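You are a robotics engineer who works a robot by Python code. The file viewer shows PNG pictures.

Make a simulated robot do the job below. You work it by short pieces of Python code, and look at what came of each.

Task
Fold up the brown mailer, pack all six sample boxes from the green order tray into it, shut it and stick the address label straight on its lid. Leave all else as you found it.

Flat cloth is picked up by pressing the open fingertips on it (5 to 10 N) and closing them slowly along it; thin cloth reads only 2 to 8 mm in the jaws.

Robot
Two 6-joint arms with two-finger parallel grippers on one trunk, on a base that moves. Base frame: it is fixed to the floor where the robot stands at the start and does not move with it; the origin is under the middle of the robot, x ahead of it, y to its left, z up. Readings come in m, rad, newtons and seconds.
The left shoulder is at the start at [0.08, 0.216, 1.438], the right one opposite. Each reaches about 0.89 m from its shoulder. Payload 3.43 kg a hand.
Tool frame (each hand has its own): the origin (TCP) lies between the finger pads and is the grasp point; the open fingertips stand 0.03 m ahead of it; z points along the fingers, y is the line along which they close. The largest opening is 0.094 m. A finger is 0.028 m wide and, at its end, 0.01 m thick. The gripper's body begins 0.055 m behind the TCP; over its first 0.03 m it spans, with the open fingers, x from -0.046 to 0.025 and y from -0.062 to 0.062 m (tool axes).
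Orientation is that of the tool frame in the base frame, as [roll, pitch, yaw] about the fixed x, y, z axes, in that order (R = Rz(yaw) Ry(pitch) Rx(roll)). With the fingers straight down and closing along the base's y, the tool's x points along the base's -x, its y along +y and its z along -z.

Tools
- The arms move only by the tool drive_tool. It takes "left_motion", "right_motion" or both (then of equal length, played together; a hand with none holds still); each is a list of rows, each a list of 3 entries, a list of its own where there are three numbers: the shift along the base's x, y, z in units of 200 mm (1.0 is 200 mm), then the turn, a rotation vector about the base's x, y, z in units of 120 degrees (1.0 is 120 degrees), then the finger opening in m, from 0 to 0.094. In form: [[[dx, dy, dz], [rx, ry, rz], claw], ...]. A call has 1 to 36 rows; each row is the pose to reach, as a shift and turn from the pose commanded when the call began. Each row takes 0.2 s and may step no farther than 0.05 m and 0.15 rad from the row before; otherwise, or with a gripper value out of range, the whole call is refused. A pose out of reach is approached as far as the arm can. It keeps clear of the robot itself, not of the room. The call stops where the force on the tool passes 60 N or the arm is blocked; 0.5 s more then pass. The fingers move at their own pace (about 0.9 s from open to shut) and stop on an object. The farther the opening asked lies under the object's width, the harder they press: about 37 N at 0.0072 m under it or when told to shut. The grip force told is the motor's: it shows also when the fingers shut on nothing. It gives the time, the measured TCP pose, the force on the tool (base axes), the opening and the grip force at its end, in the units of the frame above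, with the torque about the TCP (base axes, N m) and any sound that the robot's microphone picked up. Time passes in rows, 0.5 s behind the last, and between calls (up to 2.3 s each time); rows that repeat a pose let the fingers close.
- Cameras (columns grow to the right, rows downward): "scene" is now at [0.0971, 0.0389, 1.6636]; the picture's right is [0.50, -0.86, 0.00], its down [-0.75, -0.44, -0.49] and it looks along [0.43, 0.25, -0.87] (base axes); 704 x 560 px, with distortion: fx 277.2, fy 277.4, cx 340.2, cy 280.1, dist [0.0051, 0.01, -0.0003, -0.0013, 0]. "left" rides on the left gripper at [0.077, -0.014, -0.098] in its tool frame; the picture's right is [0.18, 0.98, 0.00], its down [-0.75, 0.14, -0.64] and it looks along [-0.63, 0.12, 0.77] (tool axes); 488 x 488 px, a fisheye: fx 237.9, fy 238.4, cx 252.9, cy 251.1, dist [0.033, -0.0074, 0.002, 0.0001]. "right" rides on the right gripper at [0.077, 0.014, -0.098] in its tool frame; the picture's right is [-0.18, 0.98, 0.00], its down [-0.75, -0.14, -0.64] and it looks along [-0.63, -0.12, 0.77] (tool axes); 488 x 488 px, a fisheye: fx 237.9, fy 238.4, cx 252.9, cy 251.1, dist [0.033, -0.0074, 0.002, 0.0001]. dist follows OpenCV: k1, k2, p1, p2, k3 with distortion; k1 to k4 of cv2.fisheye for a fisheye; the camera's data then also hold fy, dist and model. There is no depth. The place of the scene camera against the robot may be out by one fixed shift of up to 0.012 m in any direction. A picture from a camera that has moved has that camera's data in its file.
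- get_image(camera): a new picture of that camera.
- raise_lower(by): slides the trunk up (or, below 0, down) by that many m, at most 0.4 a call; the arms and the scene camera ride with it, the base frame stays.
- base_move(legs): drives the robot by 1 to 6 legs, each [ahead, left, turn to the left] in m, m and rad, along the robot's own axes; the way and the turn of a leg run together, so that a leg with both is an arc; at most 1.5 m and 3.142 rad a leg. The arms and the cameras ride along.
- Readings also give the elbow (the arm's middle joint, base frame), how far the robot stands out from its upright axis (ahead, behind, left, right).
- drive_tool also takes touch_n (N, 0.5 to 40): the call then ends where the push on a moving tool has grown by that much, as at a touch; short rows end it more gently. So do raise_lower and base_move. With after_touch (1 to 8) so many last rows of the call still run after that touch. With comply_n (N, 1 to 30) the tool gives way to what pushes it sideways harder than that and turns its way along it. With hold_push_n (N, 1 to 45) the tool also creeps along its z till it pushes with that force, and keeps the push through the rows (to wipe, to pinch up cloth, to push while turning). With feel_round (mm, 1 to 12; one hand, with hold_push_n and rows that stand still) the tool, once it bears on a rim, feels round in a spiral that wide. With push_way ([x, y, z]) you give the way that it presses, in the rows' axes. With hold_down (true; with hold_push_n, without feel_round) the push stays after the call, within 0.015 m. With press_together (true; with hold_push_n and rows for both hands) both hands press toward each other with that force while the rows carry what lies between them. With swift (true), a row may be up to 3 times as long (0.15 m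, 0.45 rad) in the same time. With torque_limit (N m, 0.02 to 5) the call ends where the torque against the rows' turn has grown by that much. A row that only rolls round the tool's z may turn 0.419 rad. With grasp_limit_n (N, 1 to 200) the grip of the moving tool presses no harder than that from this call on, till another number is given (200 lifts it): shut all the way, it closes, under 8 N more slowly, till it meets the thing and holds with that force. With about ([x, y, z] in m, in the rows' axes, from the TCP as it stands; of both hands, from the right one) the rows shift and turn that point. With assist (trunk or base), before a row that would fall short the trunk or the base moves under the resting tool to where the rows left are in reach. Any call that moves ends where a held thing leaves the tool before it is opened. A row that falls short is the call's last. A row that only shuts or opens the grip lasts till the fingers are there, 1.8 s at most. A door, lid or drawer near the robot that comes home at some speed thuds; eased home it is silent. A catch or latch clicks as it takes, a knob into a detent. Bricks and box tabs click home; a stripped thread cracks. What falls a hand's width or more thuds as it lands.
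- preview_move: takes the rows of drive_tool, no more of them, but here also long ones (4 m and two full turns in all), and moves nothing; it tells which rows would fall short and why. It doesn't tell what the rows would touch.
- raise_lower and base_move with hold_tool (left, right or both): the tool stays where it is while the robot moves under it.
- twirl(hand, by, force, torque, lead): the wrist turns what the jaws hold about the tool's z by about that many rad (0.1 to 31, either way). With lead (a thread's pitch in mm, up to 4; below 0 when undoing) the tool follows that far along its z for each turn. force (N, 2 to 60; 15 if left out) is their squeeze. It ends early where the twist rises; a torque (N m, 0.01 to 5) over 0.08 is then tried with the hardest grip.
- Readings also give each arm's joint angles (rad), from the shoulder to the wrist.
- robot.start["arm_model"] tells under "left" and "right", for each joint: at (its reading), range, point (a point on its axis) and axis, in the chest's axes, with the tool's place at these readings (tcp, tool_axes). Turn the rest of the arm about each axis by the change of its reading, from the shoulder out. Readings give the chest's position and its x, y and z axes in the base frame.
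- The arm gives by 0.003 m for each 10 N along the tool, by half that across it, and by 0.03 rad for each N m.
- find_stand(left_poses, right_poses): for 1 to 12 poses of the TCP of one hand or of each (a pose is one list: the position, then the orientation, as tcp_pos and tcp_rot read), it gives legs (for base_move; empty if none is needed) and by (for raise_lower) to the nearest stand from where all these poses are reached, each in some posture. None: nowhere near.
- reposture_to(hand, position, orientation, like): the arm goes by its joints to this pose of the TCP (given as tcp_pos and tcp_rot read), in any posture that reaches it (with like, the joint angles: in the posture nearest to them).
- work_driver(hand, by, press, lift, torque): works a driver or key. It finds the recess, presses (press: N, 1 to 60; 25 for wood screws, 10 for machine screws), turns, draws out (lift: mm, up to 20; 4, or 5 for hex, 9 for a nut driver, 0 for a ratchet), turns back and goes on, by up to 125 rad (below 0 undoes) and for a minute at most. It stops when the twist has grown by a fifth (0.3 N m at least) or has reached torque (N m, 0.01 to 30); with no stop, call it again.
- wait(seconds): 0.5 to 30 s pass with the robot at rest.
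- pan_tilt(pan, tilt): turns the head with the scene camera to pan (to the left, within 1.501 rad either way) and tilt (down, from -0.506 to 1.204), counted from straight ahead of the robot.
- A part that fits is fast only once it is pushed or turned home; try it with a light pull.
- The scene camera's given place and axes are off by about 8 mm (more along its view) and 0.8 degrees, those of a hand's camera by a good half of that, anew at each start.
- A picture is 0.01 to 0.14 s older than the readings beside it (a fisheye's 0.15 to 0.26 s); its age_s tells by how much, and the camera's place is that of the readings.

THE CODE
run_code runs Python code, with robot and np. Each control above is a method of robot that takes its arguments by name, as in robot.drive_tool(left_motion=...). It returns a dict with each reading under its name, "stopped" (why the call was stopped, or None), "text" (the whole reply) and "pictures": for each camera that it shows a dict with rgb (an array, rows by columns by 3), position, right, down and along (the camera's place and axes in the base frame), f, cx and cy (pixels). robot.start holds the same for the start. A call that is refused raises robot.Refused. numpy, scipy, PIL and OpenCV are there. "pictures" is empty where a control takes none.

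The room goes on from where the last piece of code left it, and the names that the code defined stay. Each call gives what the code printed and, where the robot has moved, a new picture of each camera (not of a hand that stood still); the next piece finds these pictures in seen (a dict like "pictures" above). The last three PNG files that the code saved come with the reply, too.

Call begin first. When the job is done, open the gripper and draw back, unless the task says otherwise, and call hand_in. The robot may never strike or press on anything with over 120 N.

Request:
begin()

```text
The code runs in /workdir/runs/start0.
time: 0.0
left_tcp_pos: [0.2421, 0.7041, 0.9764]
left_tcp_rot: [-3.141, 0.001, -3.141]
left_force: [0.2, 0.3, 0.6]
left_ft_torque: [0.0, 0.01, 0.02]
left_gripper_width: 0.0941
left_grasp_force: 0.0
left_joint angles: [1.25, 0.473, 0.0, 1.37, 0.0, -1.843, -1.25]
left_elbow: [0.1415, 0.4055, 1.1324]
right_tcp_pos: [0.5771, -0.3429, 0.9802]
right_tcp_rot: [-3.141, -0.001, -3.14]
right_force: [-0.3, -0.1, 0.0]
right_ft_torque: [-0.04, -0.01, 0.0]
right_gripper_width: 0.094
right_grasp_force: 0.0
right_joint angles: [0.25, 0.475, 0.0, 1.377, 0.0, -1.852, -0.25]
right_elbow: [0.2722, -0.2644, 1.1317]
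trunk travel left (down, up): [-0.77, 0.07]
robot x, y, heading: [0.0007, 0.0003, -0.001]
stands out: [0.624, 0.332, 0.765, 0.405]
chest position: [0.0013, -0.0008, 1.4382]
chest axes: [[1.0, 0.0, -0.0002], [0.0, 1.0, -0.0001], [0.0002, 0.0001, 1.0]]
head pan, tilt: [0.527, 1.054]
at 0 s; pictures: scene, right, left
```

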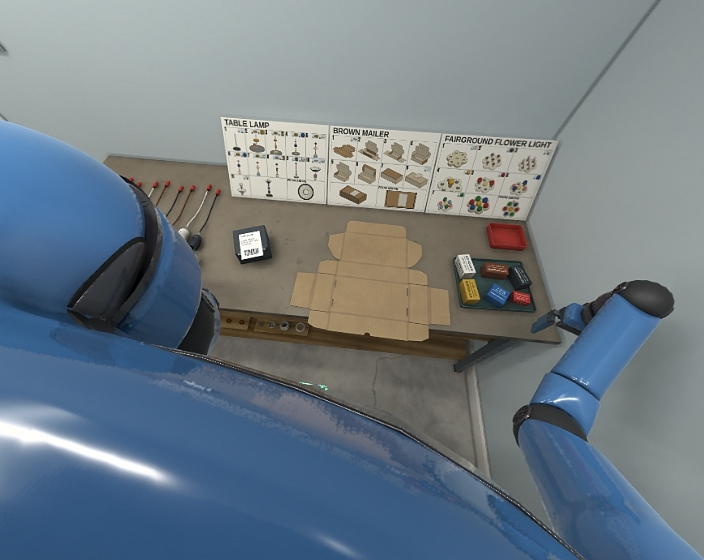

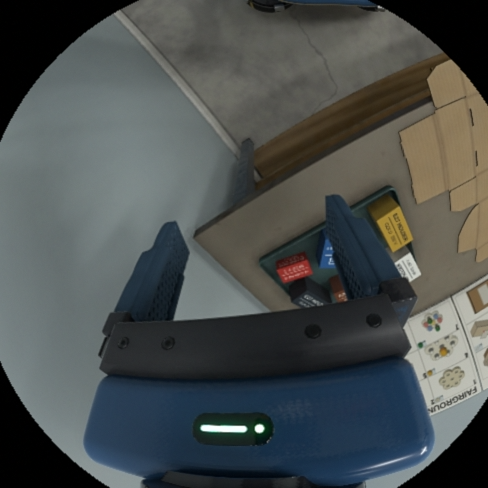

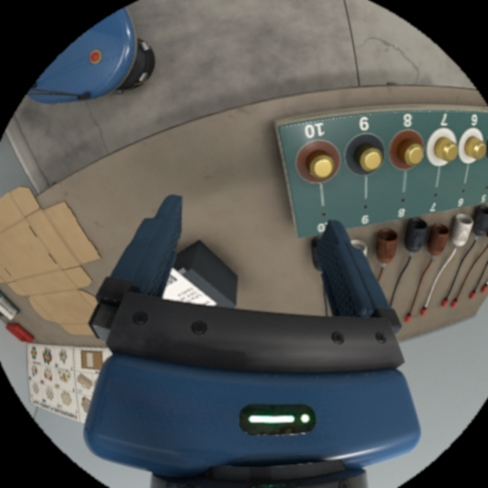

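```python
import numpy as np, cv2, json, os
from PIL import Image
print(os.getcwd())
s=robot.start
for k,v in s.items():
    if k not in('pictures','text'): print(k,v)
for k,p in s['pictures'].items():
    print(k,{a:b for a,b in p.items() if a!='rgb'})
im=s['pictures']['scene']['rgb']
Image.fromarray(im[100:360,200:580]).resize((1520,1040),Image.LANCZOS).save('a.png')
print([m for m in dir(robot) if not m.startswith('_')])
```

```text
/workdir/runs/start0
stopped None
time 0.0
left_tcp_pos [0.2421, 0.7041, 0.9764]
left_tcp_rot [-3.141, 0.001, -3.141]
left_force [0.2, 0.3, 0.6]
left_ft_torque [0.0, 0.01, 0.02]
left_gripper_width 0.0941
left_grasp_force 0.0
left_joint angles [1.25, 0.473, 0.0, 1.37, 0.0, -1.843, -1.25]
left_elbow [0.1415, 0.4055, 1.1324]
right_tcp_pos [0.5771, -0.3429, 0.9802]
right_tcp_rot [-3.141, -0.001, -3.14]
right_force [-0.3, -0.1, 0.0]
right_ft_torque [-0.04, -0.01, 0.0]
right_gripper_width 0.094
right_grasp_force 0.0
right_joint angles [0.25, 0.475, 0.0, 1.377, 0.0, -1.852, -0.25]
right_elbow [0.2722, -0.2644, 1.1317]
trunk travel left (down, up) [-0.77, 0.07]
robot x, y, heading [0.0007, 0.0003, -0.001]
stands out [0.624, 0.332, 0.765, 0.405]
chest position [0.0013, -0.0008, 1.4382]
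chest axes [[1.0, 0.0, -0.0002], [0.0, 1.0, -0.0001], [0.0002, 0.0001, 1.0]]
head pan, tilt [0.527, 1.054]
arm_model {'left': {'at': [1.25, 0.47281, 0.0, 1.36939, 0.0, -1.8422, -1.24983], 'range': [[-1.8675, 1.8675], [-1.15192, 2.16421], [0.0, 0.0], [0.03491, 2.56563], [-2.86234, 2.86234], [-2.00713, 2.00713], [-3.00197, 3.00197]], 'point': [[0.0797, 0.2155, 0.1021], [0.0797, 0.2155, 0.0002], [0.0953, 0.2625, -0.0965], [0.1422, 0.4035, -0.3055], [0.1762, 0.5058, -0.3139], [0.2418, 0.7032, -0.256], [0.2418, 0.7032, -0.326]], 'axis': [[-0.0002, -0.0001, 1.0], [0.949, -0.3154, 0.0002], [0.0, 0.0, 0.0], [0.949, -0.3154, 0.0002], [-0.3038, -0.9142, -0.2683], [0.949, -0.3154, 0.0001], [-0.0002, -0.0002, 1.0]], 'slides': [False, False, False, False, False, False, False], 'tcp': [0.2419, 0.7032, -0.461], 'tool_axes': [[-1.0, 0.0, -0.0002], [0.0, 1.0, 0.0002], [0.0002, 0.0002, -1.0]]}, 'right': {'at': [0.25011, 0.47456, 0.0, 1.37759, 0.0, -1.85214, -0.24993], 'range': [[-1.8675, 1.8675], [-1.15192, 2.16421], [0.0, 0.0], [0.03491, 2.56563], [-2.86234, 2.86234], [-2.00713, 2.00713], [-3.00197, 3.00197]], 'point': [[0.0797, -0.2158, 0.1021], [0.0797, -0.2158, 0.0002], [0.1279, -0.228, -0.0965], [0.2721, -0.2648, -0.3052], [0.3767, -0.2915, -0.3126], [0.5777, -0.3429, -0.2526], [0.5777, -0.3429, -0.3226]], 'axis': [[0.0002, 0.0001, -1.0], [-0.2474, -0.9689, -0.0001], [0.0, 0.0, 0.0], [-0.2474, -0.9689, -0.0001], [0.9308, -0.2377, 0.2778], [-0.2474, -0.9689, -0.0001], [0.0002, 0.0, -1.0]], 'slides': [False, False, False, False, False, False, False], 'tcp': [0.5777, -0.3429, -0.4576], 'tool_axes': [[-1.0, 0.0001, -0.0002], [0.0001, 1.0, 0.0], [0.0002, 0.0, -1.0]]}}
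scene {'position': array([0.0971, 0.0389, 1.6636]), 'right': array([ 0.5025, -0.8646,  0.    ]), 'down': array([-0.752 , -0.437 , -0.4935]), 'along': array([ 0.4266,  0.248 , -0.8698]), 'f': 277.2, 'cx': 340.2, 'cy': 280.1, 'fy': 277.4, 'dist': array([ 0.0051,  0.01  , -0.0003, -0.0013,  0.    ]), 'model': 'radial', 'age_s': 0.03}
right {'position': array([ 0.5014, -0.3304,  1.0792]), 'right': array([ 1.851e-01,  9.827e-01, -4.000e-04]), 'down': array([ 0.7549, -0.142 ,  0.6402]), 'along': array([ 0.6291, -0.1188, -0.7682]), 'f': 237.9, 'cx': 252.9, 'cy': 251.1, 'fy': 238.4, 'dist': array([ 0.033 , -0.0074,  0.002 ,  0.0001]), 'model': 'fisheye', 'age_s': 0.237}
left {'position': array([0.1653, 0.6876, 1.0743]), 'right': array([-1.829e-01,  9.831e-01, -3.000e-04]), 'down': array([0.754 , 0.1405, 0.6416]), 'along': array([ 0.6309,  0.1171, -0.7669]), 'f': 237.9, 'cx': 252.9, 'cy': 251.1, 'fy': 238.4, 'dist': array([ 0.033 , -0.0074,  0.002 ,  0.0001]), 'model': 'fisheye', 'age_s': 0.224}
['Refused', 'start']
at 0 s; pictures: a.png
```

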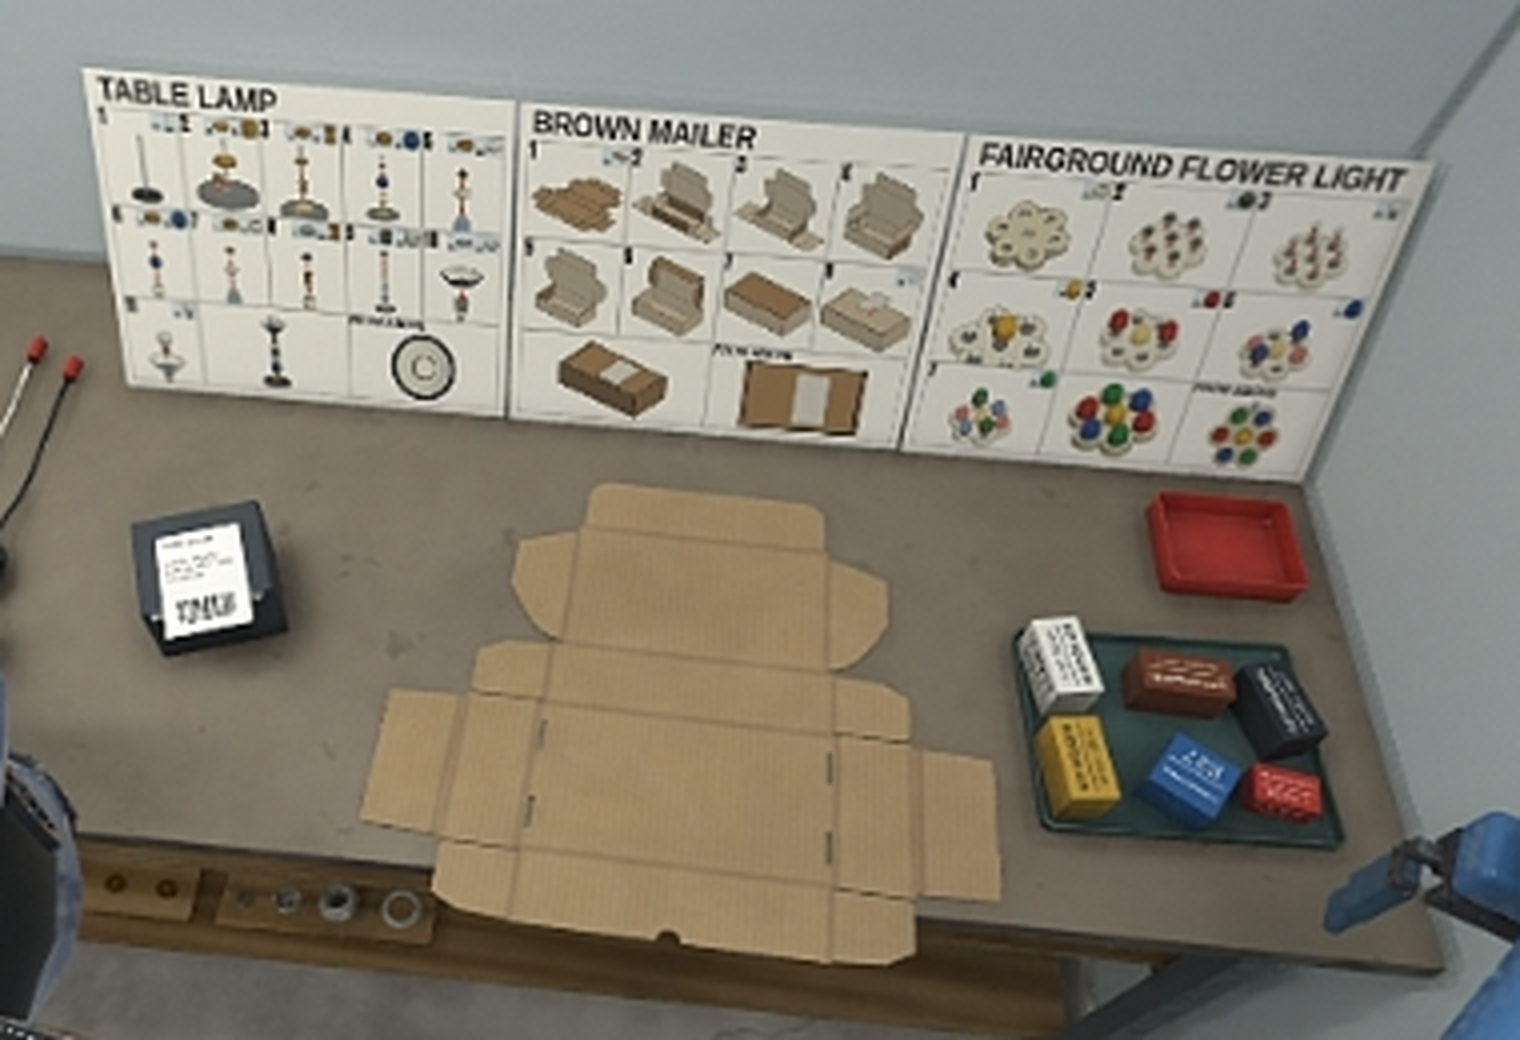

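```python
from scipy.spatial.transform import Rotation as Rot
np.set_printoptions(precision=4,suppress=True,linewidth=150)
def KD(p):
    K=np.array([[p['f'],0,p['cx']],[0,p['fy'],p['cy']],[0,0,1.]]);return K,np.array(p['dist'],float)
def camR(p): return np.array([p['right'],p['down'],p['along']],float).T
def ray(p,uv):
    K,D=KD(p); uv=np.array(uv,float).reshape(-1,2)
    if p['model']=='fisheye':
        x=(uv[:,0]-K[0,2])/K[0,0]; y=(uv[:,1]-K[1,2])/K[1,1]; rd=np.hypot(x,y)+1e-12; th=rd.copy()
        for i in range(20):
            th=rd/(1+D[0]*th**2+D[1]*th**4+D[2]*th**6+D[3]*th**8)
        d=np.c_[np.sin(th)*x/rd,np.sin(th)*y/rd,np.cos(th)]
    else:
        n=cv2.undistortPoints(uv.reshape(-1,1,2),K,D).reshape(-1,2); d=np.c_[n,np.ones(len(n))]
    d=d@camR(p).T; return d/np.linalg.norm(d,axis=1,keepdims=True)
def proj(p,X):
    K,D=KD(p); X=np.array(X,float).reshape(-1,3); c=(X-p['position'])@camR(p)
    if p['model']=='fisheye':
        r=np.hypot(c[:,0],c[:,1])+1e-12; th=np.arctan2(r,c[:,2]); rd=th*(1+D[0]*th**2+D[1]*th**4+D[2]*th**6+D[3]*th**8)
        return np.c_[K[0,0]*rd*c[:,0]/r+K[0,2],K[1,1]*rd*c[:,1]/r+K[1,2]]
    x=c[:,0]/c[:,2];y=c[:,1]/c[:,2];r2=x*x+y*y;k=1+D[0]*r2+D[1]*r2**2+D[4]*r2**3
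    xd=x*k+2*D[2]*x*y+D[3]*(r2+2*x*x); yd=y*k+D[2]*(r2+2*y*y)+2*D[3]*x*y
    return np.c_[K[0,0]*xd+K[0,2],K[1,1]*yd+K[1,2]]
def onz(p,uv,z):
    d=ray(p,uv); t=(z-p['position'][2])/d[:,2]; return p['position']+d*t[:,None]
def tri(obs):
    A=np.zeros((3,3));b=np.zeros(3)
    for p,uv in obs:
        d=ray(p,uv)[0];M=np.eye(3)-np.outer(d,d);A+=M;b+=M@p['position']
    X=np.linalg.solve(A,b)
    return X,[float(np.round(np.linalg.norm(proj(p,X)[0]-np.array(uv)),2)) for p,uv in obs]
P0=s['pictures']
print(tri([(P0['scene'],(561,342.5)),(P0['right'],(194,236))]))
print(tri([(P0['scene'],(449.5,325)),(P0['right'],(399,133))]))
print(tri([(P0['scene'],(290,305)),(P0['left'],(66,202))]))
```

```text
(array([ 0.8088, -0.5387,  0.607 ]), [0.83, 1.31])
(array([ 0.5895, -0.1204,  0.7378]), [0.49, 1.16])
(array([0.3624, 0.397 , 0.7704]), [0.88, 1.8])
at 0 s; pictures: none, as the robot has not moved
```

```python
sc=P0['scene']
def z2(u,v): return (200+u/4-0.375,100+v/4-0.375)
for n,uv in dict(edgeL=(90,835),edgeR=(1443,970),backR=(1305,483),backL=(0,258),baseFL=(520,857),baseFR=(832,887),baseBL=(548,698),baseBR=(832,728),label=(205,590),tuck=(705,493)).items():
    print(n,onz(sc,z2(*uv),0.75))
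ims=[]
for pan,tilt in [(-1.2,0.9),(0,0.6),(1.4,0.9)]:
    r=robot.pan_tilt(pan=pan,tilt=tilt)
    ims.append(r['pictures']['scene']['rgb'] if 'scene' in r['pictures'] else robot.get_image(camera='scene')['pictures']['scene']['rgb'])
print(r['text'])
Image.fromarray(np.hstack(ims)).save('a.png')
```

```text
edgeL [[0.2328 0.6057 0.75  ]]
edgeR [[ 0.7094 -0.458   0.75  ]]
backR [[ 1.2016 -0.2434  0.75  ]]
backL [[0.7651 1.2281 0.75  ]]
baseFL [[0.4075 0.2627 0.75  ]]
baseFR [[0.5203 0.0123 0.75  ]]
baseBL [[0.5611 0.3245 0.75  ]]
baseBR [[0.6675 0.0757 0.75  ]]
label [[0.496  0.6897 0.75  ]]
tuck [[0.866  0.3087 0.75  ]]
time: 5.9
left_tcp_pos: [0.2421, 0.7041, 0.9764]
left_tcp_rot: [-3.141, 0.001, -3.141]
left_force: [-0.3, -0.1, -0.2]
left_ft_torque: [-0.01, 0.01, -0.02]
left_gripper_width: 0.0941
left_grasp_force: 0.0
left_joint angles: [1.25, 0.473, 0.0, 1.37, 0.0, -1.841, -1.25]
left_elbow: [0.1415, 0.4055, 1.1324]
right_tcp_pos: [0.5771, -0.3429, 0.9802]
right_tcp_rot: [-3.141, -0.001, -3.14]
right_force: [-0.8, -0.2, 0.6]
right_ft_torque: [0.0, -0.05, 0.02]
right_gripper_width: 0.094
right_grasp_force: 0.0
right_joint angles: [0.25, 0.475, 0.0, 1.377, 0.0, -1.852, -0.25]
right_elbow: [0.2722, -0.2644, 1.1317]
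trunk travel left (down, up): [-0.77, 0.07]
robot x, y, heading: [0.0007, 0.0003, -0.001]
stands out: [0.624, 0.332, 0.765, 0.405]
chest position: [0.0013, -0.0008, 1.4382]
chest axes: [[1.0, 0.0, -0.0002], [0.0, 1.0, -0.0001], [0.0002, 0.0001, 1.0]]
head pan, tilt: [1.4, 0.902]
at 6 s; pictures: scene
```

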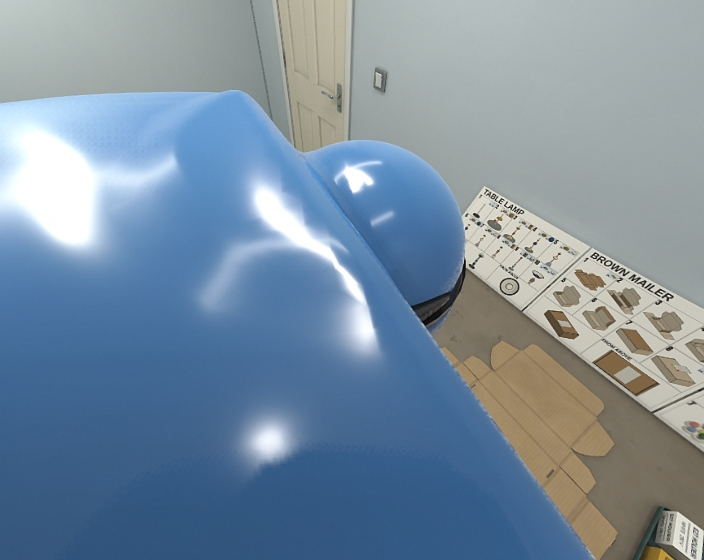

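View /workdir/runs/start0/a.png

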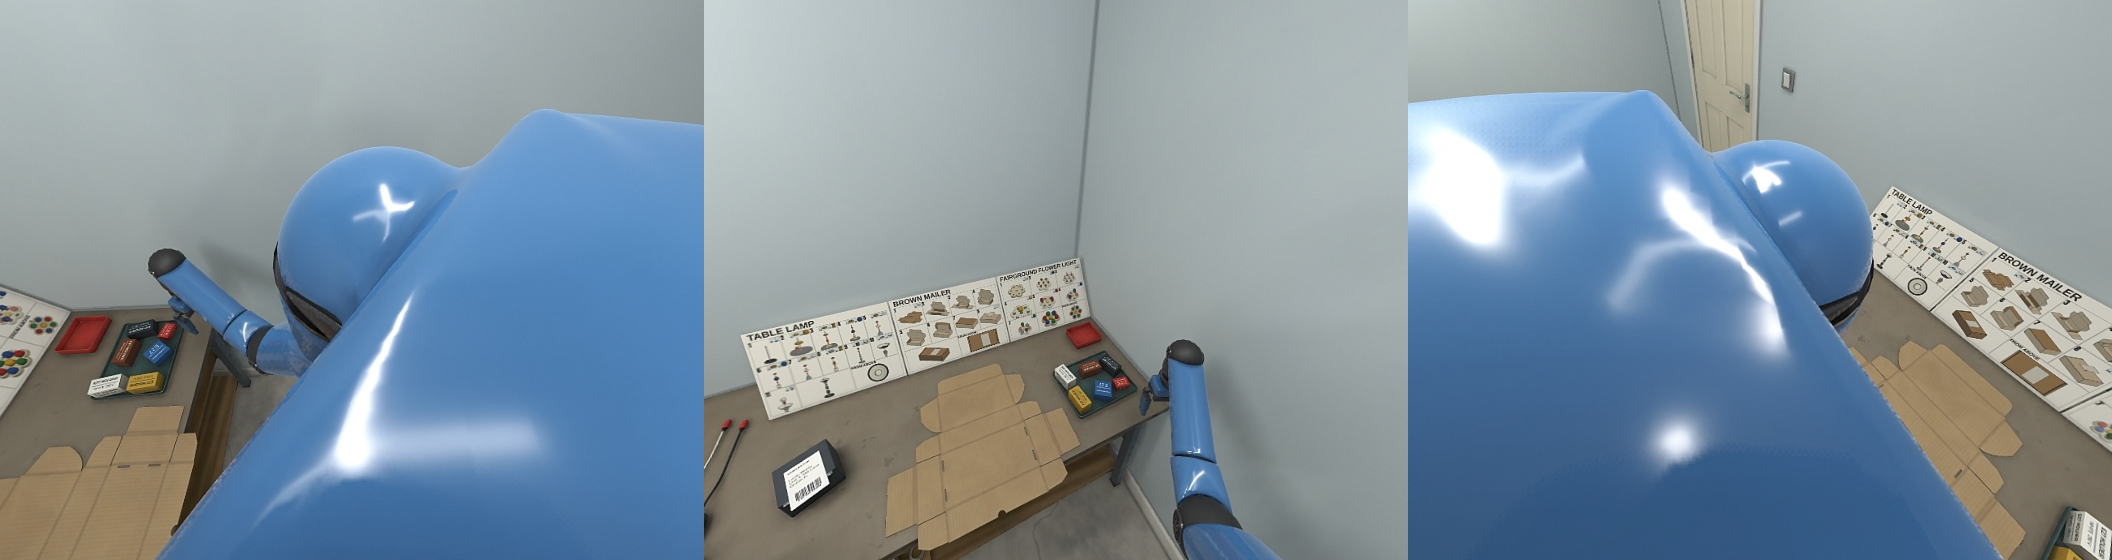

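```python
lib=r'''
import numpy as np, cv2
from PIL import Image, ImageDraw
from scipy.spatial.transform import Rotation as Rot, Slerp
YAW=0.4213
RB=Rot.from_euler('z',YAW).as_matrix()   # bench->world
def W(p): return np.array(p,float)@RB.T
def B(p): return np.array(p,float)@RB
def Bcam(p):
    q=dict(p)
    for k in('position','right','down','along'): q[k]=B(p[k])
    return q
ST={}
CMD={}
HN={'L':'left','R':'right'}
def meas(h):
    r=ST['r'];n=HN[h]
    return B(r[n+'_tcp_pos']), RB.T@Rot.from_euler('xyz',r[n+'_tcp_rot']).as_matrix()
def force(h): return B(ST['r'][HN[h]+'_force'])
def upd(r):
    ST['r']=r; return r
def sync(h,w=None):
    p,R=meas(h); old=CMD.get(h)
    CMD[h]=[p,R,(old[2] if old else 0.094) if w is None else w]
def show(hs='LR'):
    r=ST['r']
    print('t',r['time'],'stopped:',r['stopped'], ('sound: '+str([l for l in r['text'].split('\n') if 'sound' in l or 'heard' in l])) if ('sound' in r['text'] or 'heard' in r['text']) else '')
    for h in hs:
        p,R=meas(h);n=HN[h]
        print(' ',h,'p',p.round(4),'z',R[:,2].round(2),'y',R[:,1].round(2),'F',force(h).round(1),'T',B(r[n+'_ft_torque']).round(2),'w',r[n+'_gripper_width'],'g',r[n+'_grasp_force'],'err',((p-CMD[h][0])*1000).round(1),'q',np.round(r[n+'_joint angles'],2)[[0,1,3,4,5,6]])
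def ori(z,y=None,x=None):
    z=np.array(z,float);z/=np.linalg.norm(z)
    if y is not None:
        y=np.array(y,float);y-=z*(y@z);y/=np.linalg.norm(y);x=np.cross(y,z)
    else:
        x=np.array(x,float);x-=z*(x@z);x/=np.linalg.norm(x);y=np.cross(z,x)
    return np.c_[x,y,z]
def rot(ax,deg):
    ax={'x':[1,0,0],'y':[0,1,0],'z':[0,0,1]}.get(ax,ax) if isinstance(ax,str) else ax
    ax=np.array(ax,float);return Rot.from_rotvec(ax/np.linalg.norm(ax)*np.radians(deg)).as_matrix()
DOWN=ori([0,0,-1],[0,1,0])
def _fill(h,wps):
    out=[];p,R,w=CMD[h]
    for wp in wps:
        wp=list(wp)+[None]*3
        p=p if wp[0] is None else np.array(wp[0],float); R=R if wp[1] is None else wp[1]; w=w if wp[2] is None else wp[2]
        out.append((p,R,w))
    return out
def plan(L=None,R=None,step=0.035,astep=0.11,hold=0):
    W_={h:_fill(h,w) for h,w in(('L',L),('R',R)) if w is not None}
    n=max(len(w) for w in W_.values())
    for h in W_: W_[h]+= [W_[h][-1]]*(n-len(W_[h]))
    rows={h:[] for h in W_};prev={h:tuple(CMD[h]) for h in W_}
    for i in range(n):
        k=1
        for h in W_:
            a,b=prev[h],W_[h][i]
            k=max(k,int(np.ceil(np.linalg.norm(b[0]-a[0])/step-1e-6)),int(np.ceil(Rot.from_matrix(b[1]@a[1].T).magnitude()/astep-1e-6)))
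        for h in W_:
            a,b=prev[h],W_[h][i];rv=Rot.from_matrix(b[1]@a[1].T).as_rotvec()
            for j in range(1,k+1):
                t=j/k; rows[h].append((a[0]+(b[0]-a[0])*t,Rot.from_rotvec(rv*t).as_matrix()@a[1],b[2]))
            prev[h]=b
    for h in rows: rows[h]+=[rows[h][-1]]*hold
    return rows
def enc(h,rows):
    p0,R0,_=CMD[h]
    return [[(W(p-p0)/0.2).tolist(),(W(Rot.from_matrix(R@R0.T).as_rotvec())/(2*np.pi/3)).tolist(),float(np.clip(w,0,0.094))] for p,R,w in rows]
def extra(r):
    known=('time','left_','right_','trunk travel','robot x','stands out','chest ','head pan')
    return [l for l in r['text'].split('\n') if l.strip() and not l.startswith(known)]
def go(L=None,R=None,step=0.035,astep=0.11,hold=0,quiet=False,**kw):
    rows=plan(L,R,step,astep,hold); n=len(next(iter(rows.values()))); i=0
    while i<n:
        j=min(n,i+36)
        # keep the turn of one call under 170 deg
        for h in rows:
            for k in range(i,j):
                if Rot.from_matrix(rows[h][k][1]@CMD[h][1].T).magnitude()>2.9: j=k;break
        r=upd(robot.drive_tool(**{HN[h]+'_motion':enc(h,rows[h][i:j]) for h in rows},**kw))
        ex=extra(r)
        if ex: print('  >>',ex)
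        if r['stopped']:
            for h in rows: sync(h,rows[h][j-1][2])
            break
        for h in rows:
            CMD[h]=list(rows[h][j-1])
            if any(k in kw for k in('comply_n','hold_push_n')): sync(h)
        i=j
    if not quiet: show(''.join(rows))
    return r
def prev_(L=None,R=None):
    rows=plan(L,R,10,1.0)
    r=robot.preview_move(**{HN[h]+'_motion':enc(h,rows[h]) for h in rows}); print(r['text'])
def pic(c):
    return Bcam(robot.get_image(camera={'L':'left','R':'right','S':'scene'}[c])['pictures'][{'L':'left','R':'right','S':'scene'}[c]])
def zoom(p,x0,y0,x1,y1,s=4,name='a.png',pts=None,grid=True):
    im=Image.fromarray(p['rgb'][y0:y1,x0:x1]).resize((int((x1-x0)*s),int((y1-y0)*s)),Image.BICUBIC);d=ImageDraw.Draw(im)
    if grid:
        g=20 if s>=3 else 50
        for x in range(-(-x0//g)*g,x1,g): d.line([((x-x0+.5)*s,0),((x-x0+.5)*s,8)],fill='yellow');d.text(((x-x0+.5)*s+2,8),str(x),fill='yellow')
        for y in range(-(-y0//g)*g,y1,g): d.line([(0,(y-y0+.5)*s),(8,(y-y0+.5)*s)],fill='yellow');d.text((10,(y-y0+.5)*s-5),str(y),fill='yellow')
    if pts is not None:
        for u,v in pts:
            a,b=(u-x0+.5)*s,(v-y0+.5)*s; d.ellipse([a-2,b-2,a+2,b+2],fill='red')
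    if name: im.save(name)
    return im
def rect(p,c,ex,ey,wid,hei,res=0.0005):
    xs=(np.arange(int(wid/res))+.5)*res-wid/2; ys=(np.arange(int(hei/res))+.5)*res-hei/2
    X=np.array(c)+xs[None,:,None]*np.array(ex)+ys[:,None,None]*np.array(ey)
    uv=proj(p,X.reshape(-1,3)).reshape(len(ys),len(xs),2).astype(np.float32)
    return cv2.remap(p['rgb'],uv[...,0],uv[...,1],cv2.INTER_CUBIC)
def top(p,z,x0,x1,y0,y1,res=0.0005,name='a.png',g=0.02,lines=False):
    a=rect(p,[(x0+x1)/2,(y0+y1)/2,z],[0,-1,0],[-1,0,0],y1-y0,x1-x0,res);im=Image.fromarray(a);d=ImageDraw.Draw(im)
    for y in np.arange(np.ceil(y0/g),y1/g)*g:
        u=(y1-y)/res; d.line([(u,0),(u,8)],fill='yellow'); d.text((u-12,10),'%d'%round(y*1000),fill='yellow')
        for x in np.arange(np.ceil(x0/g),x1/g)*g:
            v=(x1-x)/res; d.point([(u,v),(u+1,v),(u-1,v),(u,v+1),(u,v-1)],fill='cyan')
    for x in np.arange(np.ceil(x0/g),x1/g)*g:
        v=(x1-x)/res; d.line([(0,v),(8,v)],fill='yellow'); d.text((10,v-5),'%d'%round(x*1000),fill='yellow')
    if name: im.save(name)
    return im
'''
open('lib.py','w').write(lib); exec(lib)
r=upd(robot.base_move(legs=[[0,0,0.4223]]))
print(r['text'])
r=upd(robot.pan_tilt(pan=0,tilt=0.95))
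sync('L');sync('R');show()
print(r.keys())
```

```text
time: 7.7
left_tcp_pos: [-0.0674, 0.7406, 0.9775]
left_tcp_rot: [3.141, 0.0, -2.718]
left_force: [0.7, -0.5, -0.9]
left_ft_torque: [0.01, -0.04, 0.0]
left_gripper_width: 0.0941
left_grasp_force: 0.1
left_joint angles: [1.25, 0.473, 0.0, 1.37, 0.0, -1.843, -1.25]
left_elbow: [-0.0346, 0.4247, 1.1322]
right_tcp_pos: [0.6687, -0.0751, 0.9796]
right_tcp_rot: [3.14, 0.0, -2.719]
right_force: [0.4, -0.2, -0.3]
right_ft_torque: [-0.05, -0.01, 0.03]
right_gripper_width: 0.094
right_grasp_force: 0.0
right_joint angles: [0.25, 0.475, 0.0, 1.377, 0.0, -1.852, -0.25]
right_elbow: [0.3573, -0.1303, 1.1354]
trunk travel left (down, up): [-0.77, 0.07]
robot x, y, heading: [0.0031, 0.0013, 0.425]
stands out: [0.625, 0.381, 0.765, 0.405]
chest position: [-0.0001, -0.0019, 1.4389]
chest axes: [[0.9118, 0.4107, -0.0004], [-0.4107, 0.9118, 0.0006], [0.0006, -0.0004, 1.0]]
head pan, tilt: [1.4, 0.902]
t 9.7 stopped: None 
  L p [0.2416 0.7042 0.976 ] z [-0.  0. -1.] y [-0.  1.  0.] F [-0.5 -0.2  0.3] T [ 0.04 -0.05  0.04] w 0.0941 g 0.1 err [0. 0. 0.] q [ 1.25  0.47  1.37  0.   -1.84 -1.25]
  R p [ 0.5791 -0.3416  0.9799] z [-0.  0. -1.] y [-0.  1.  0.] F [-0.5  0.2  0.2] T [ 0.03 -0.01 -0.01] w 0.094 g 0.0 err [0. 0. 0.] q [ 0.25  0.48  1.38  0.   -1.85 -0.25]
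dict_keys(['stopped', 'text', 'time', 'left_tcp_pos', 'left_tcp_rot', 'left_force', 'left_ft_torque', 'left_gripper_width', 'left_grasp_force', 'left_joint angles', 'left_elbow', 'right_tcp_pos', 'right_tcp_rot', 'right_force', 'right_ft_torque', 'right_gripper_width', 'right_grasp_force', 'right_joint angles', 'right_elbow', 'trunk travel left (down, up)', 'robot x, y, heading', 'stands out', 'chest position', 'chest axes', 'head pan, tilt', 'pictures'])
at 10 s; pictures: scene, right, left
```

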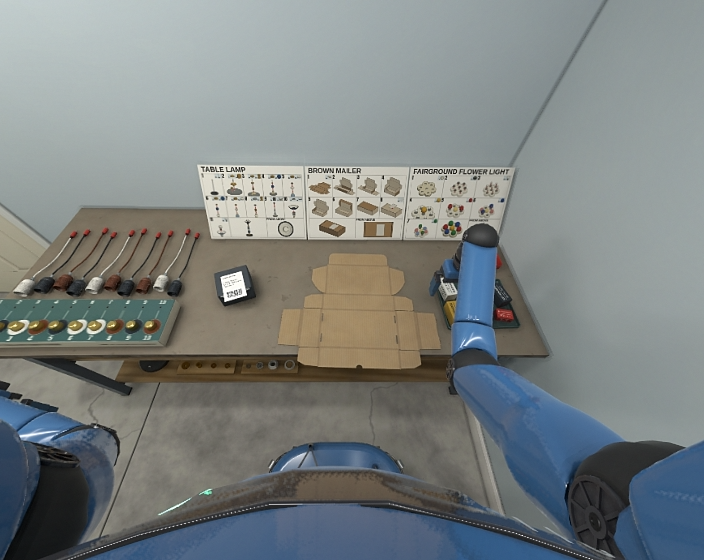

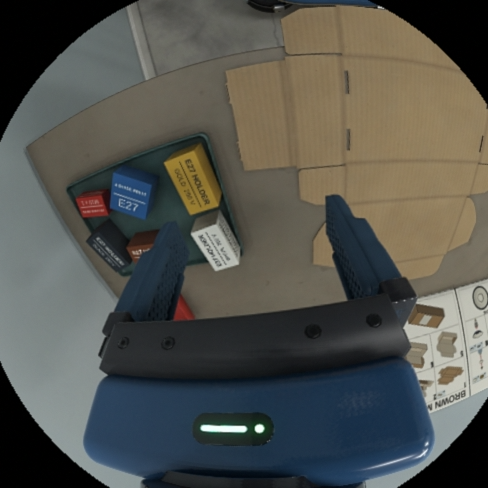

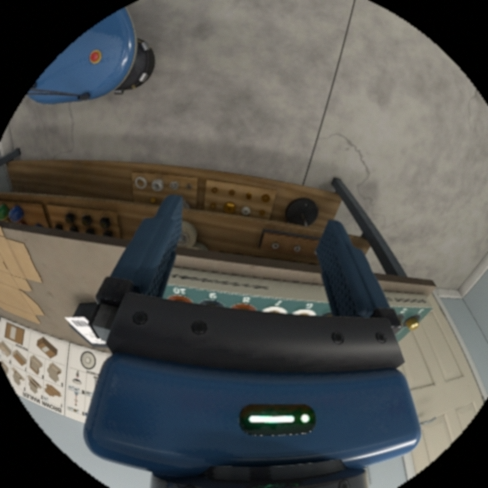

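```python
lib2=r'''
from scipy.optimize import least_squares
AM=robot.start['arm_model']
JI=[0,1,3,4,5,6]
def chest():
    r=ST['r']; return B(r['chest position']), RB.T@np.array(r['chest axes']).T
def fk(h,q6,ch=None,pts=False):
    m=AM[HN[h]];cp,cR=ch if ch is not None else chest()
    Rm=np.eye(3);t=np.zeros(3);P=[]
    for j,qq in zip(JI,q6):
        a=np.array(m['axis'][j]);pt=np.array(m['point'][j]);P.append(cp+cR@(Rm@pt+t))
        Rj=Rot.from_rotvec(a/np.linalg.norm(a)*(qq-m['at'][j])).as_matrix()
        t=Rm@(pt-Rj@pt)+t;Rm=Rm@Rj
    p=cp+cR@(Rm@np.array(m['tcp'])+t);R=cR@Rm@np.array(m['tool_axes']).T
    return (p,R,np.array(P)) if pts else (p,R)
def qnow(h): return np.array(ST['r'][HN[h]+'_joint angles'])[JI]
def lims(h): return np.array(AM[HN[h]]['range'])[JI]
def ik(h,p,R,q0=None,ch=None):
    q0=qnow(h) if q0 is None else np.array(q0,float);l=lims(h);q0=np.clip(q0,l[:,0]+.021,l[:,1]-.021)
    def f(q):
        a,b=fk(h,q,ch);return np.r_[a-p,0.2*Rot.from_matrix(b@R.T).as_rotvec()]
    s=least_squares(f,q0,bounds=(l[:,0]+.02,l[:,1]-.02),xtol=1e-6,ftol=1e-8,max_nfev=60);return s.x,np.linalg.norm(s.fun)
def iks(h,p,R,ch=None):
    out=[]
    for q5 in(-2,0,2):
      for q6 in(-1,1):
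        for q7 in(-2,0,2):
            q,e=ik(h,np.array(p),R,[0,.5,1.2,q5,q6,q7],ch)
            if e<1e-3 and not any(np.abs(q-o).max()<.05 for o in out): out.append(q)
    return out
def chk(h,wps,q0=None,ch=None,start=None,v=True):
    sv=CMD[h]
    if start is not None: CMD[h]=[np.array(start[0],float),start[1],0.05]
    try: rows=plan(**{h:wps},step=0.04,astep=0.2)[h]
    finally: CMD[h]=sv
    q=qnow(h) if q0 is None else q0;Q=[];E=[];Z=[]
    for p,R,w in rows:
        q,e=ik(h,p,R,q,ch);Q.append(q);E.append(e);Z.append(fk(h,q,ch,True)[2][2])
    Q=np.array(Q);Z=np.array(Z)
    if v: print(h,'maxerr %.4f'%max(E),'at',int(np.argmax(E)),'/',len(E),'qmin',Q.min(0).round(2),'qmax',Q.max(0).round(2),'end',q.round(2),'elbow minz',Z[:,2].min().round(3),'maxdq',np.abs(np.diff(Q,axis=0)).max().round(2) if len(Q)>1 else 0)
    return q,max(E)
def mkch(x,y,z,yaw=0): return np.array([x,y,z]),rot('z',yaw)
def repo(h,p,R,like=None):
    kw={}
    if like is not None:
        l=list(map(float,like)); kw['like']=l[:2]+[0.0]+l[2:]
    r=upd(robot.reposture_to(hand=HN[h],position=W(p).tolist(),orientation=Rot.from_matrix(RB@R).as_euler('xyz').tolist(),**kw))
    CMD[h]=[np.array(p,float),R,CMD[h][2]]
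    if r['stopped']: sync(h)
    print(extra(r));show(h)
def lift(by,**kw):
    r=upd(robot.raise_lower(by=by,**kw));sync('L');sync('R');print(extra(r),'chest',chest()[0]);show()
def drive(legs,**kw):
    r=upd(robot.base_move(legs=legs,**kw));sync('L');sync('R');print(extra(r),'chest',chest()[0],'head',r['robot x, y, heading'][2]-YAW,r['stands out']);show()
def S(c): return Bcam(seen[{'L':'left','R':'right','S':'scene'}[c]])
'''
open('lib2.py','w').write(lib2); exec(lib2)
for h in 'LR': print(fk(h,qnow(h))[0],meas(h)[0])
S1=S('S');R1=S('R')
for a,b in [((279,344),None),((441,348),(226,70)),((435,313),(243,170)),((551,355),(26,148)),((398,336),(348,82)),((397,321),(349,139))]:
    if b: print(tri([(S1,a),(R1,b)]))
top(S1,0.75,0.38,1.0,-0.72,0.55,res=0.0008)
```

```text
[0.24   0.7036 0.9781] [0.2416 0.7042 0.976 ]
[ 0.5773 -0.3424  0.9812] [ 0.5791 -0.3416  0.9799]
(array([ 0.4807, -0.3535,  0.7531]), [1.66, 4.27])
(array([ 0.6293, -0.3654,  0.7308]), [0.99, 2.37])
(array([ 0.4607, -0.7158,  0.7599]), [1.32, 2.54])
(array([ 0.5173, -0.206 ,  0.7631]), [1.89, 5.05])
(array([ 0.5913, -0.2087,  0.7493]), [0.67, 1.7])
at 10 s; pictures: a.png
```

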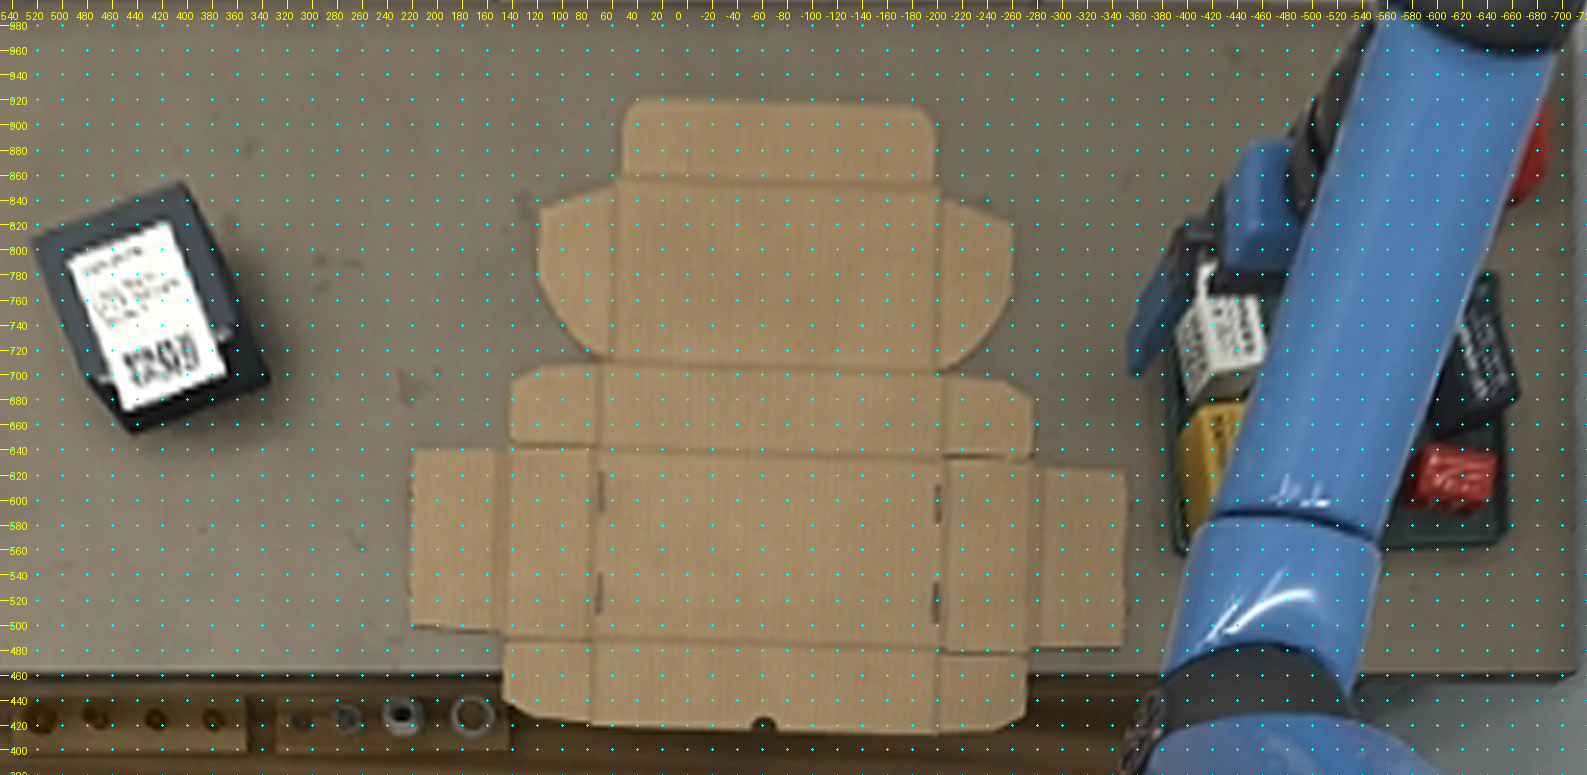

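```python
go(L=[([0.36,0.25,0.99],DOWN)],R=[([0.42,-0.25,0.99],DOWN)])
drive([[0.08,-0.065,0]])
```

```text
>> ['left hand out of reach, approached as far as the arm can: row 6 (row 6: joint 5 at its end (1 is at the shoulder); short by 0.023 m and 0.0 rad)', "left joints allow a turn about the tool's z of: [1.92, -3.84]", "right joints allow a turn about the tool's z of: [3.142, -2.793]"]
t 11.3 stopped: None 
  L p [0.2872 0.5296 0.9793] z [ 0.01  0.01 -1.  ] y [-0.    1.    0.01] F [-0.6 -0.1 -0.5] T [0.03 0.02 0.03] w 0.0941 g 0.0 err [-72.8 279.6 -10.7] q [ 0.99  0.1   1.92  0.   -2.01 -0.99]
  R p [ 0.5102 -0.3033  0.9844] z [ 0. -0. -1.] y [-0.  1. -0.] F [-0.2  0.1  0.1] T [-0.01 -0.02  0.02] w 0.094 g 0.0 err [ 90.2 -53.3  -5.6] q [ 0.2   0.27  1.71  0.   -1.98 -0.2 ]
[] chest [ 0.0764 -0.0618  1.4375] head -0.0013000000000000234 [0.554, 0.389, 0.593, 0.364]
t 12.8 stopped: None 
  L p [0.3635 0.4679 0.9799] z [ 0.01  0.01 -1.  ] y [-0.01  1.    0.01] F [-0.5 -0.6  0. ] T [-0.01 -0.02  0.02] w 0.0941 g 0.1 err [0. 0. 0.] q [ 0.99  0.1   1.92  0.   -2.01 -0.99]
  R p [ 0.5885 -0.3651  0.9866] z [ 0. -0. -1.] y [-0.  1. -0.] F [-0.7  0.4  0.7] T [-0.04 -0.02 -0.01] w 0.094 g 0.1 err [0. 0. 0.] q [ 0.2   0.27  1.7   0.   -1.98 -0.2 ]
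at 13 s; pictures: scene, right, left
```

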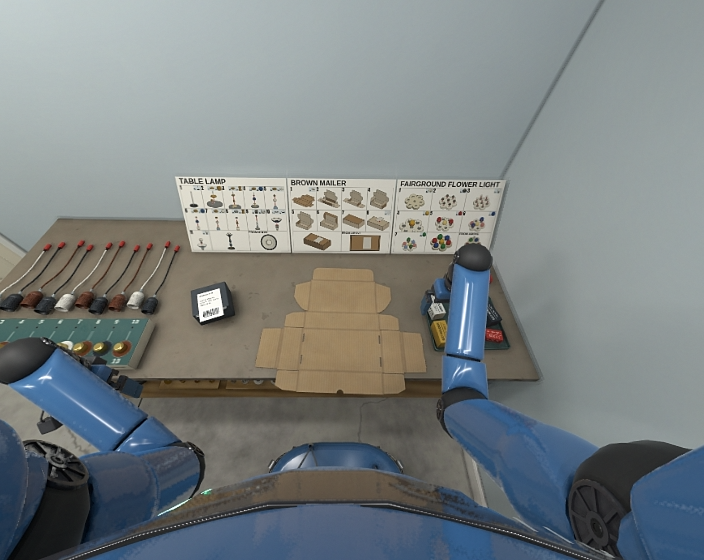

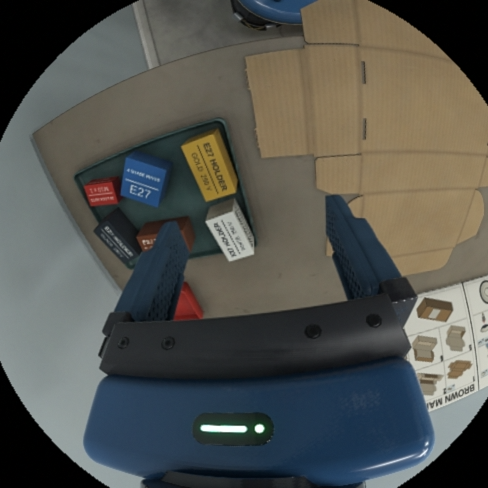

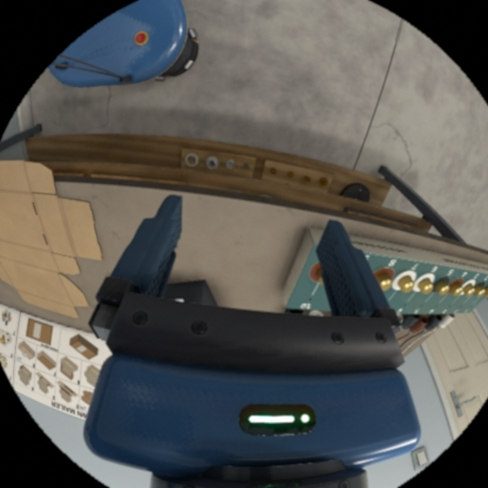

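```python
lib=lib.replace("""        if ex: print('  >>',ex)
""","""        ex=[l for l in ex if 'joints allow' not in l]
        if ex: print('  >>',ex)
        if any('out of reach' in l for l in ex):
            for h in rows: sync(h,rows[h][j-1][2])
            show(''.join(rows)); raise RuntimeError('out of reach')
""").replace("ST={}\nCMD={}\n","ST=globals().get('ST',{})\nCMD=globals().get('CMD',{})\n")
open('lib.py','w').write(lib); exec(lib)
def pit(deg): # fingers pointing forward (+x), pitched down by deg; camera underneath
    a=np.radians(deg); return ori([np.cos(a),0,-np.sin(a)],[0,1,0])
chk('L',[([0.45,0.35,1.12],pit(40))]);chk('R',[([0.6,-0.3,1.12],pit(35))])
go(L=[([0.45,0.35,1.12],pit(40))],R=[([0.6,-0.3,1.12],pit(35))])
lift(-0.15)
chk('R',[([0.90,-0.08,0.95],pit(35))])
```

```text
L maxerr 0.0036 at 0 / 6 qmin [ 0.96 -0.17  2.05  0.14 -1.99 -0.93] qmax [ 1.    0.05  2.45  0.68 -1.65 -0.68] end [ 0.96 -0.17  2.45  0.68 -1.65 -0.68] elbow minz 1.073 maxdq 0.13
R maxerr 0.0000 at 2 / 5 qmin [ 0.08 -0.1   1.89  0.04 -1.9  -0.17] qmax [ 0.19  0.19  2.32  0.08 -1.27 -0.07] end [ 0.08 -0.1   2.32  0.07 -1.27 -0.07] elbow minz 1.074 maxdq 0.2
t 15.0 stopped: None 
  L p [0.4524 0.3461 1.1196] z [ 0.77 -0.   -0.64] y [ 0.  1. -0.] F [ 0.9 -0.7 -0.6] T [-0.03  0.05  0.03] w 0.0941 g 0.0 err [ 2.4 -3.9 -0.4] q [ 0.96 -0.17  2.45  0.69 -1.66 -0.68]
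  R p [ 0.6023 -0.3005  1.1182] z [ 0.82  0.   -0.58] y [-0.  1. -0.] F [-0.4  0.6  0.5] T [0.03 0.06 0.03] w 0.094 g 0.0 err [ 2.3 -0.5 -1.8] q [ 0.08 -0.1   2.32  0.07 -1.26 -0.07]
[] chest [ 0.0795 -0.0642  1.2876]
t 17.4 stopped: None 
  L p [0.4526 0.3462 0.9709] z [ 0.77 -0.   -0.64] y [ 0.  1. -0.] F [-1.2 -0.2  0. ] T [-0.03  0.    0.02] w 0.0941 g 0.2 err [0. 0. 0.] q [ 0.96 -0.17  2.45  0.69 -1.66 -0.68]
  R p [ 0.6018 -0.3023  0.9684] z [ 0.82  0.   -0.58] y [-0.  1. -0.] F [-0.2  0.2 -0.7] T [-0.   -0.01 -0.01] w 0.094 g 0.2 err [0. 0. 0.] q [ 0.08 -0.1   2.32  0.07 -1.26 -0.07]
R maxerr 0.0000 at 7 / 10 qmin [-0.33 -0.03  0.9  -0.38 -1.25 -0.  ] qmax [ 0.01  0.8   2.24  0.   -0.81  0.47] end [-0.33  0.8   0.9  -0.38 -0.81  0.47] elbow minz 0.925 maxdq 0.25
at 17 s; pictures: scene, right, left
```

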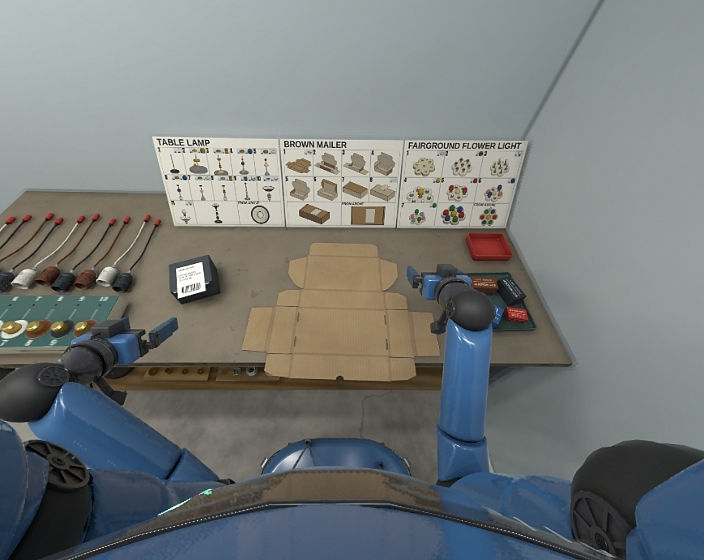

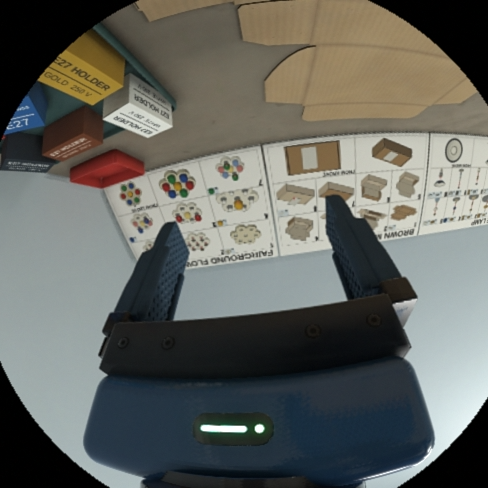

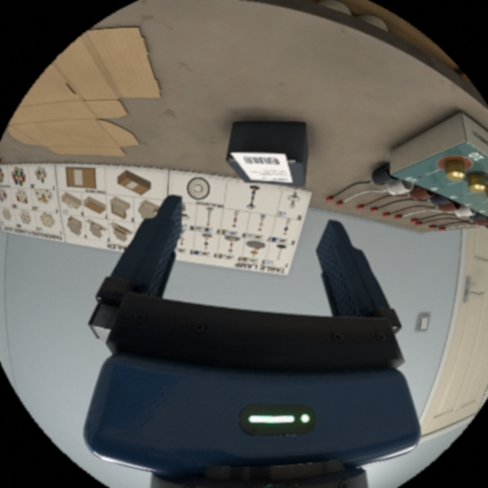

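```python
S2=S('S');R2=S('R');L2=S('L')
print(tri([(S2,(397,228)),(R2,(262,145))]),tri([(S2,(403,140)),(R2,(280,258))]),tri([(S2,(285,226)),(R2,(429,133)),(L2,(168,171))]))
go(R=[([0.88,-0.08,0.97],pit(25))])
p=pic('R'); R3=p
a=rect(p,[1.02,-0.055,0.875],[0,-1,0],[-0.25,0,-0.968],0.46,0.32,0.0003)
Image.fromarray(a).save('a.png')
```

```text
(array([ 0.9782, -0.2861,  0.7741]), [1.6, 2.74]) (array([ 1.1221, -0.2826,  1.0379]), [2.95, 3.47]) (array([0.9844, 0.1386, 0.7753]), [2.88, 2.56, 2.03])
t 20.1 stopped: None 
  R p [ 0.8798 -0.0787  0.9715] z [ 0.91  0.01 -0.42] y [-0.01  1.    0.  ] F [-0.1  0.6 -0.1] T [-0.02  0.02  0.01] w 0.094 g 0.1 err [-0.2  1.3  1.5] q [-0.36  0.66  1.12 -0.48 -0.74  0.53]
at 20 s; pictures: scene, right, a.png
```

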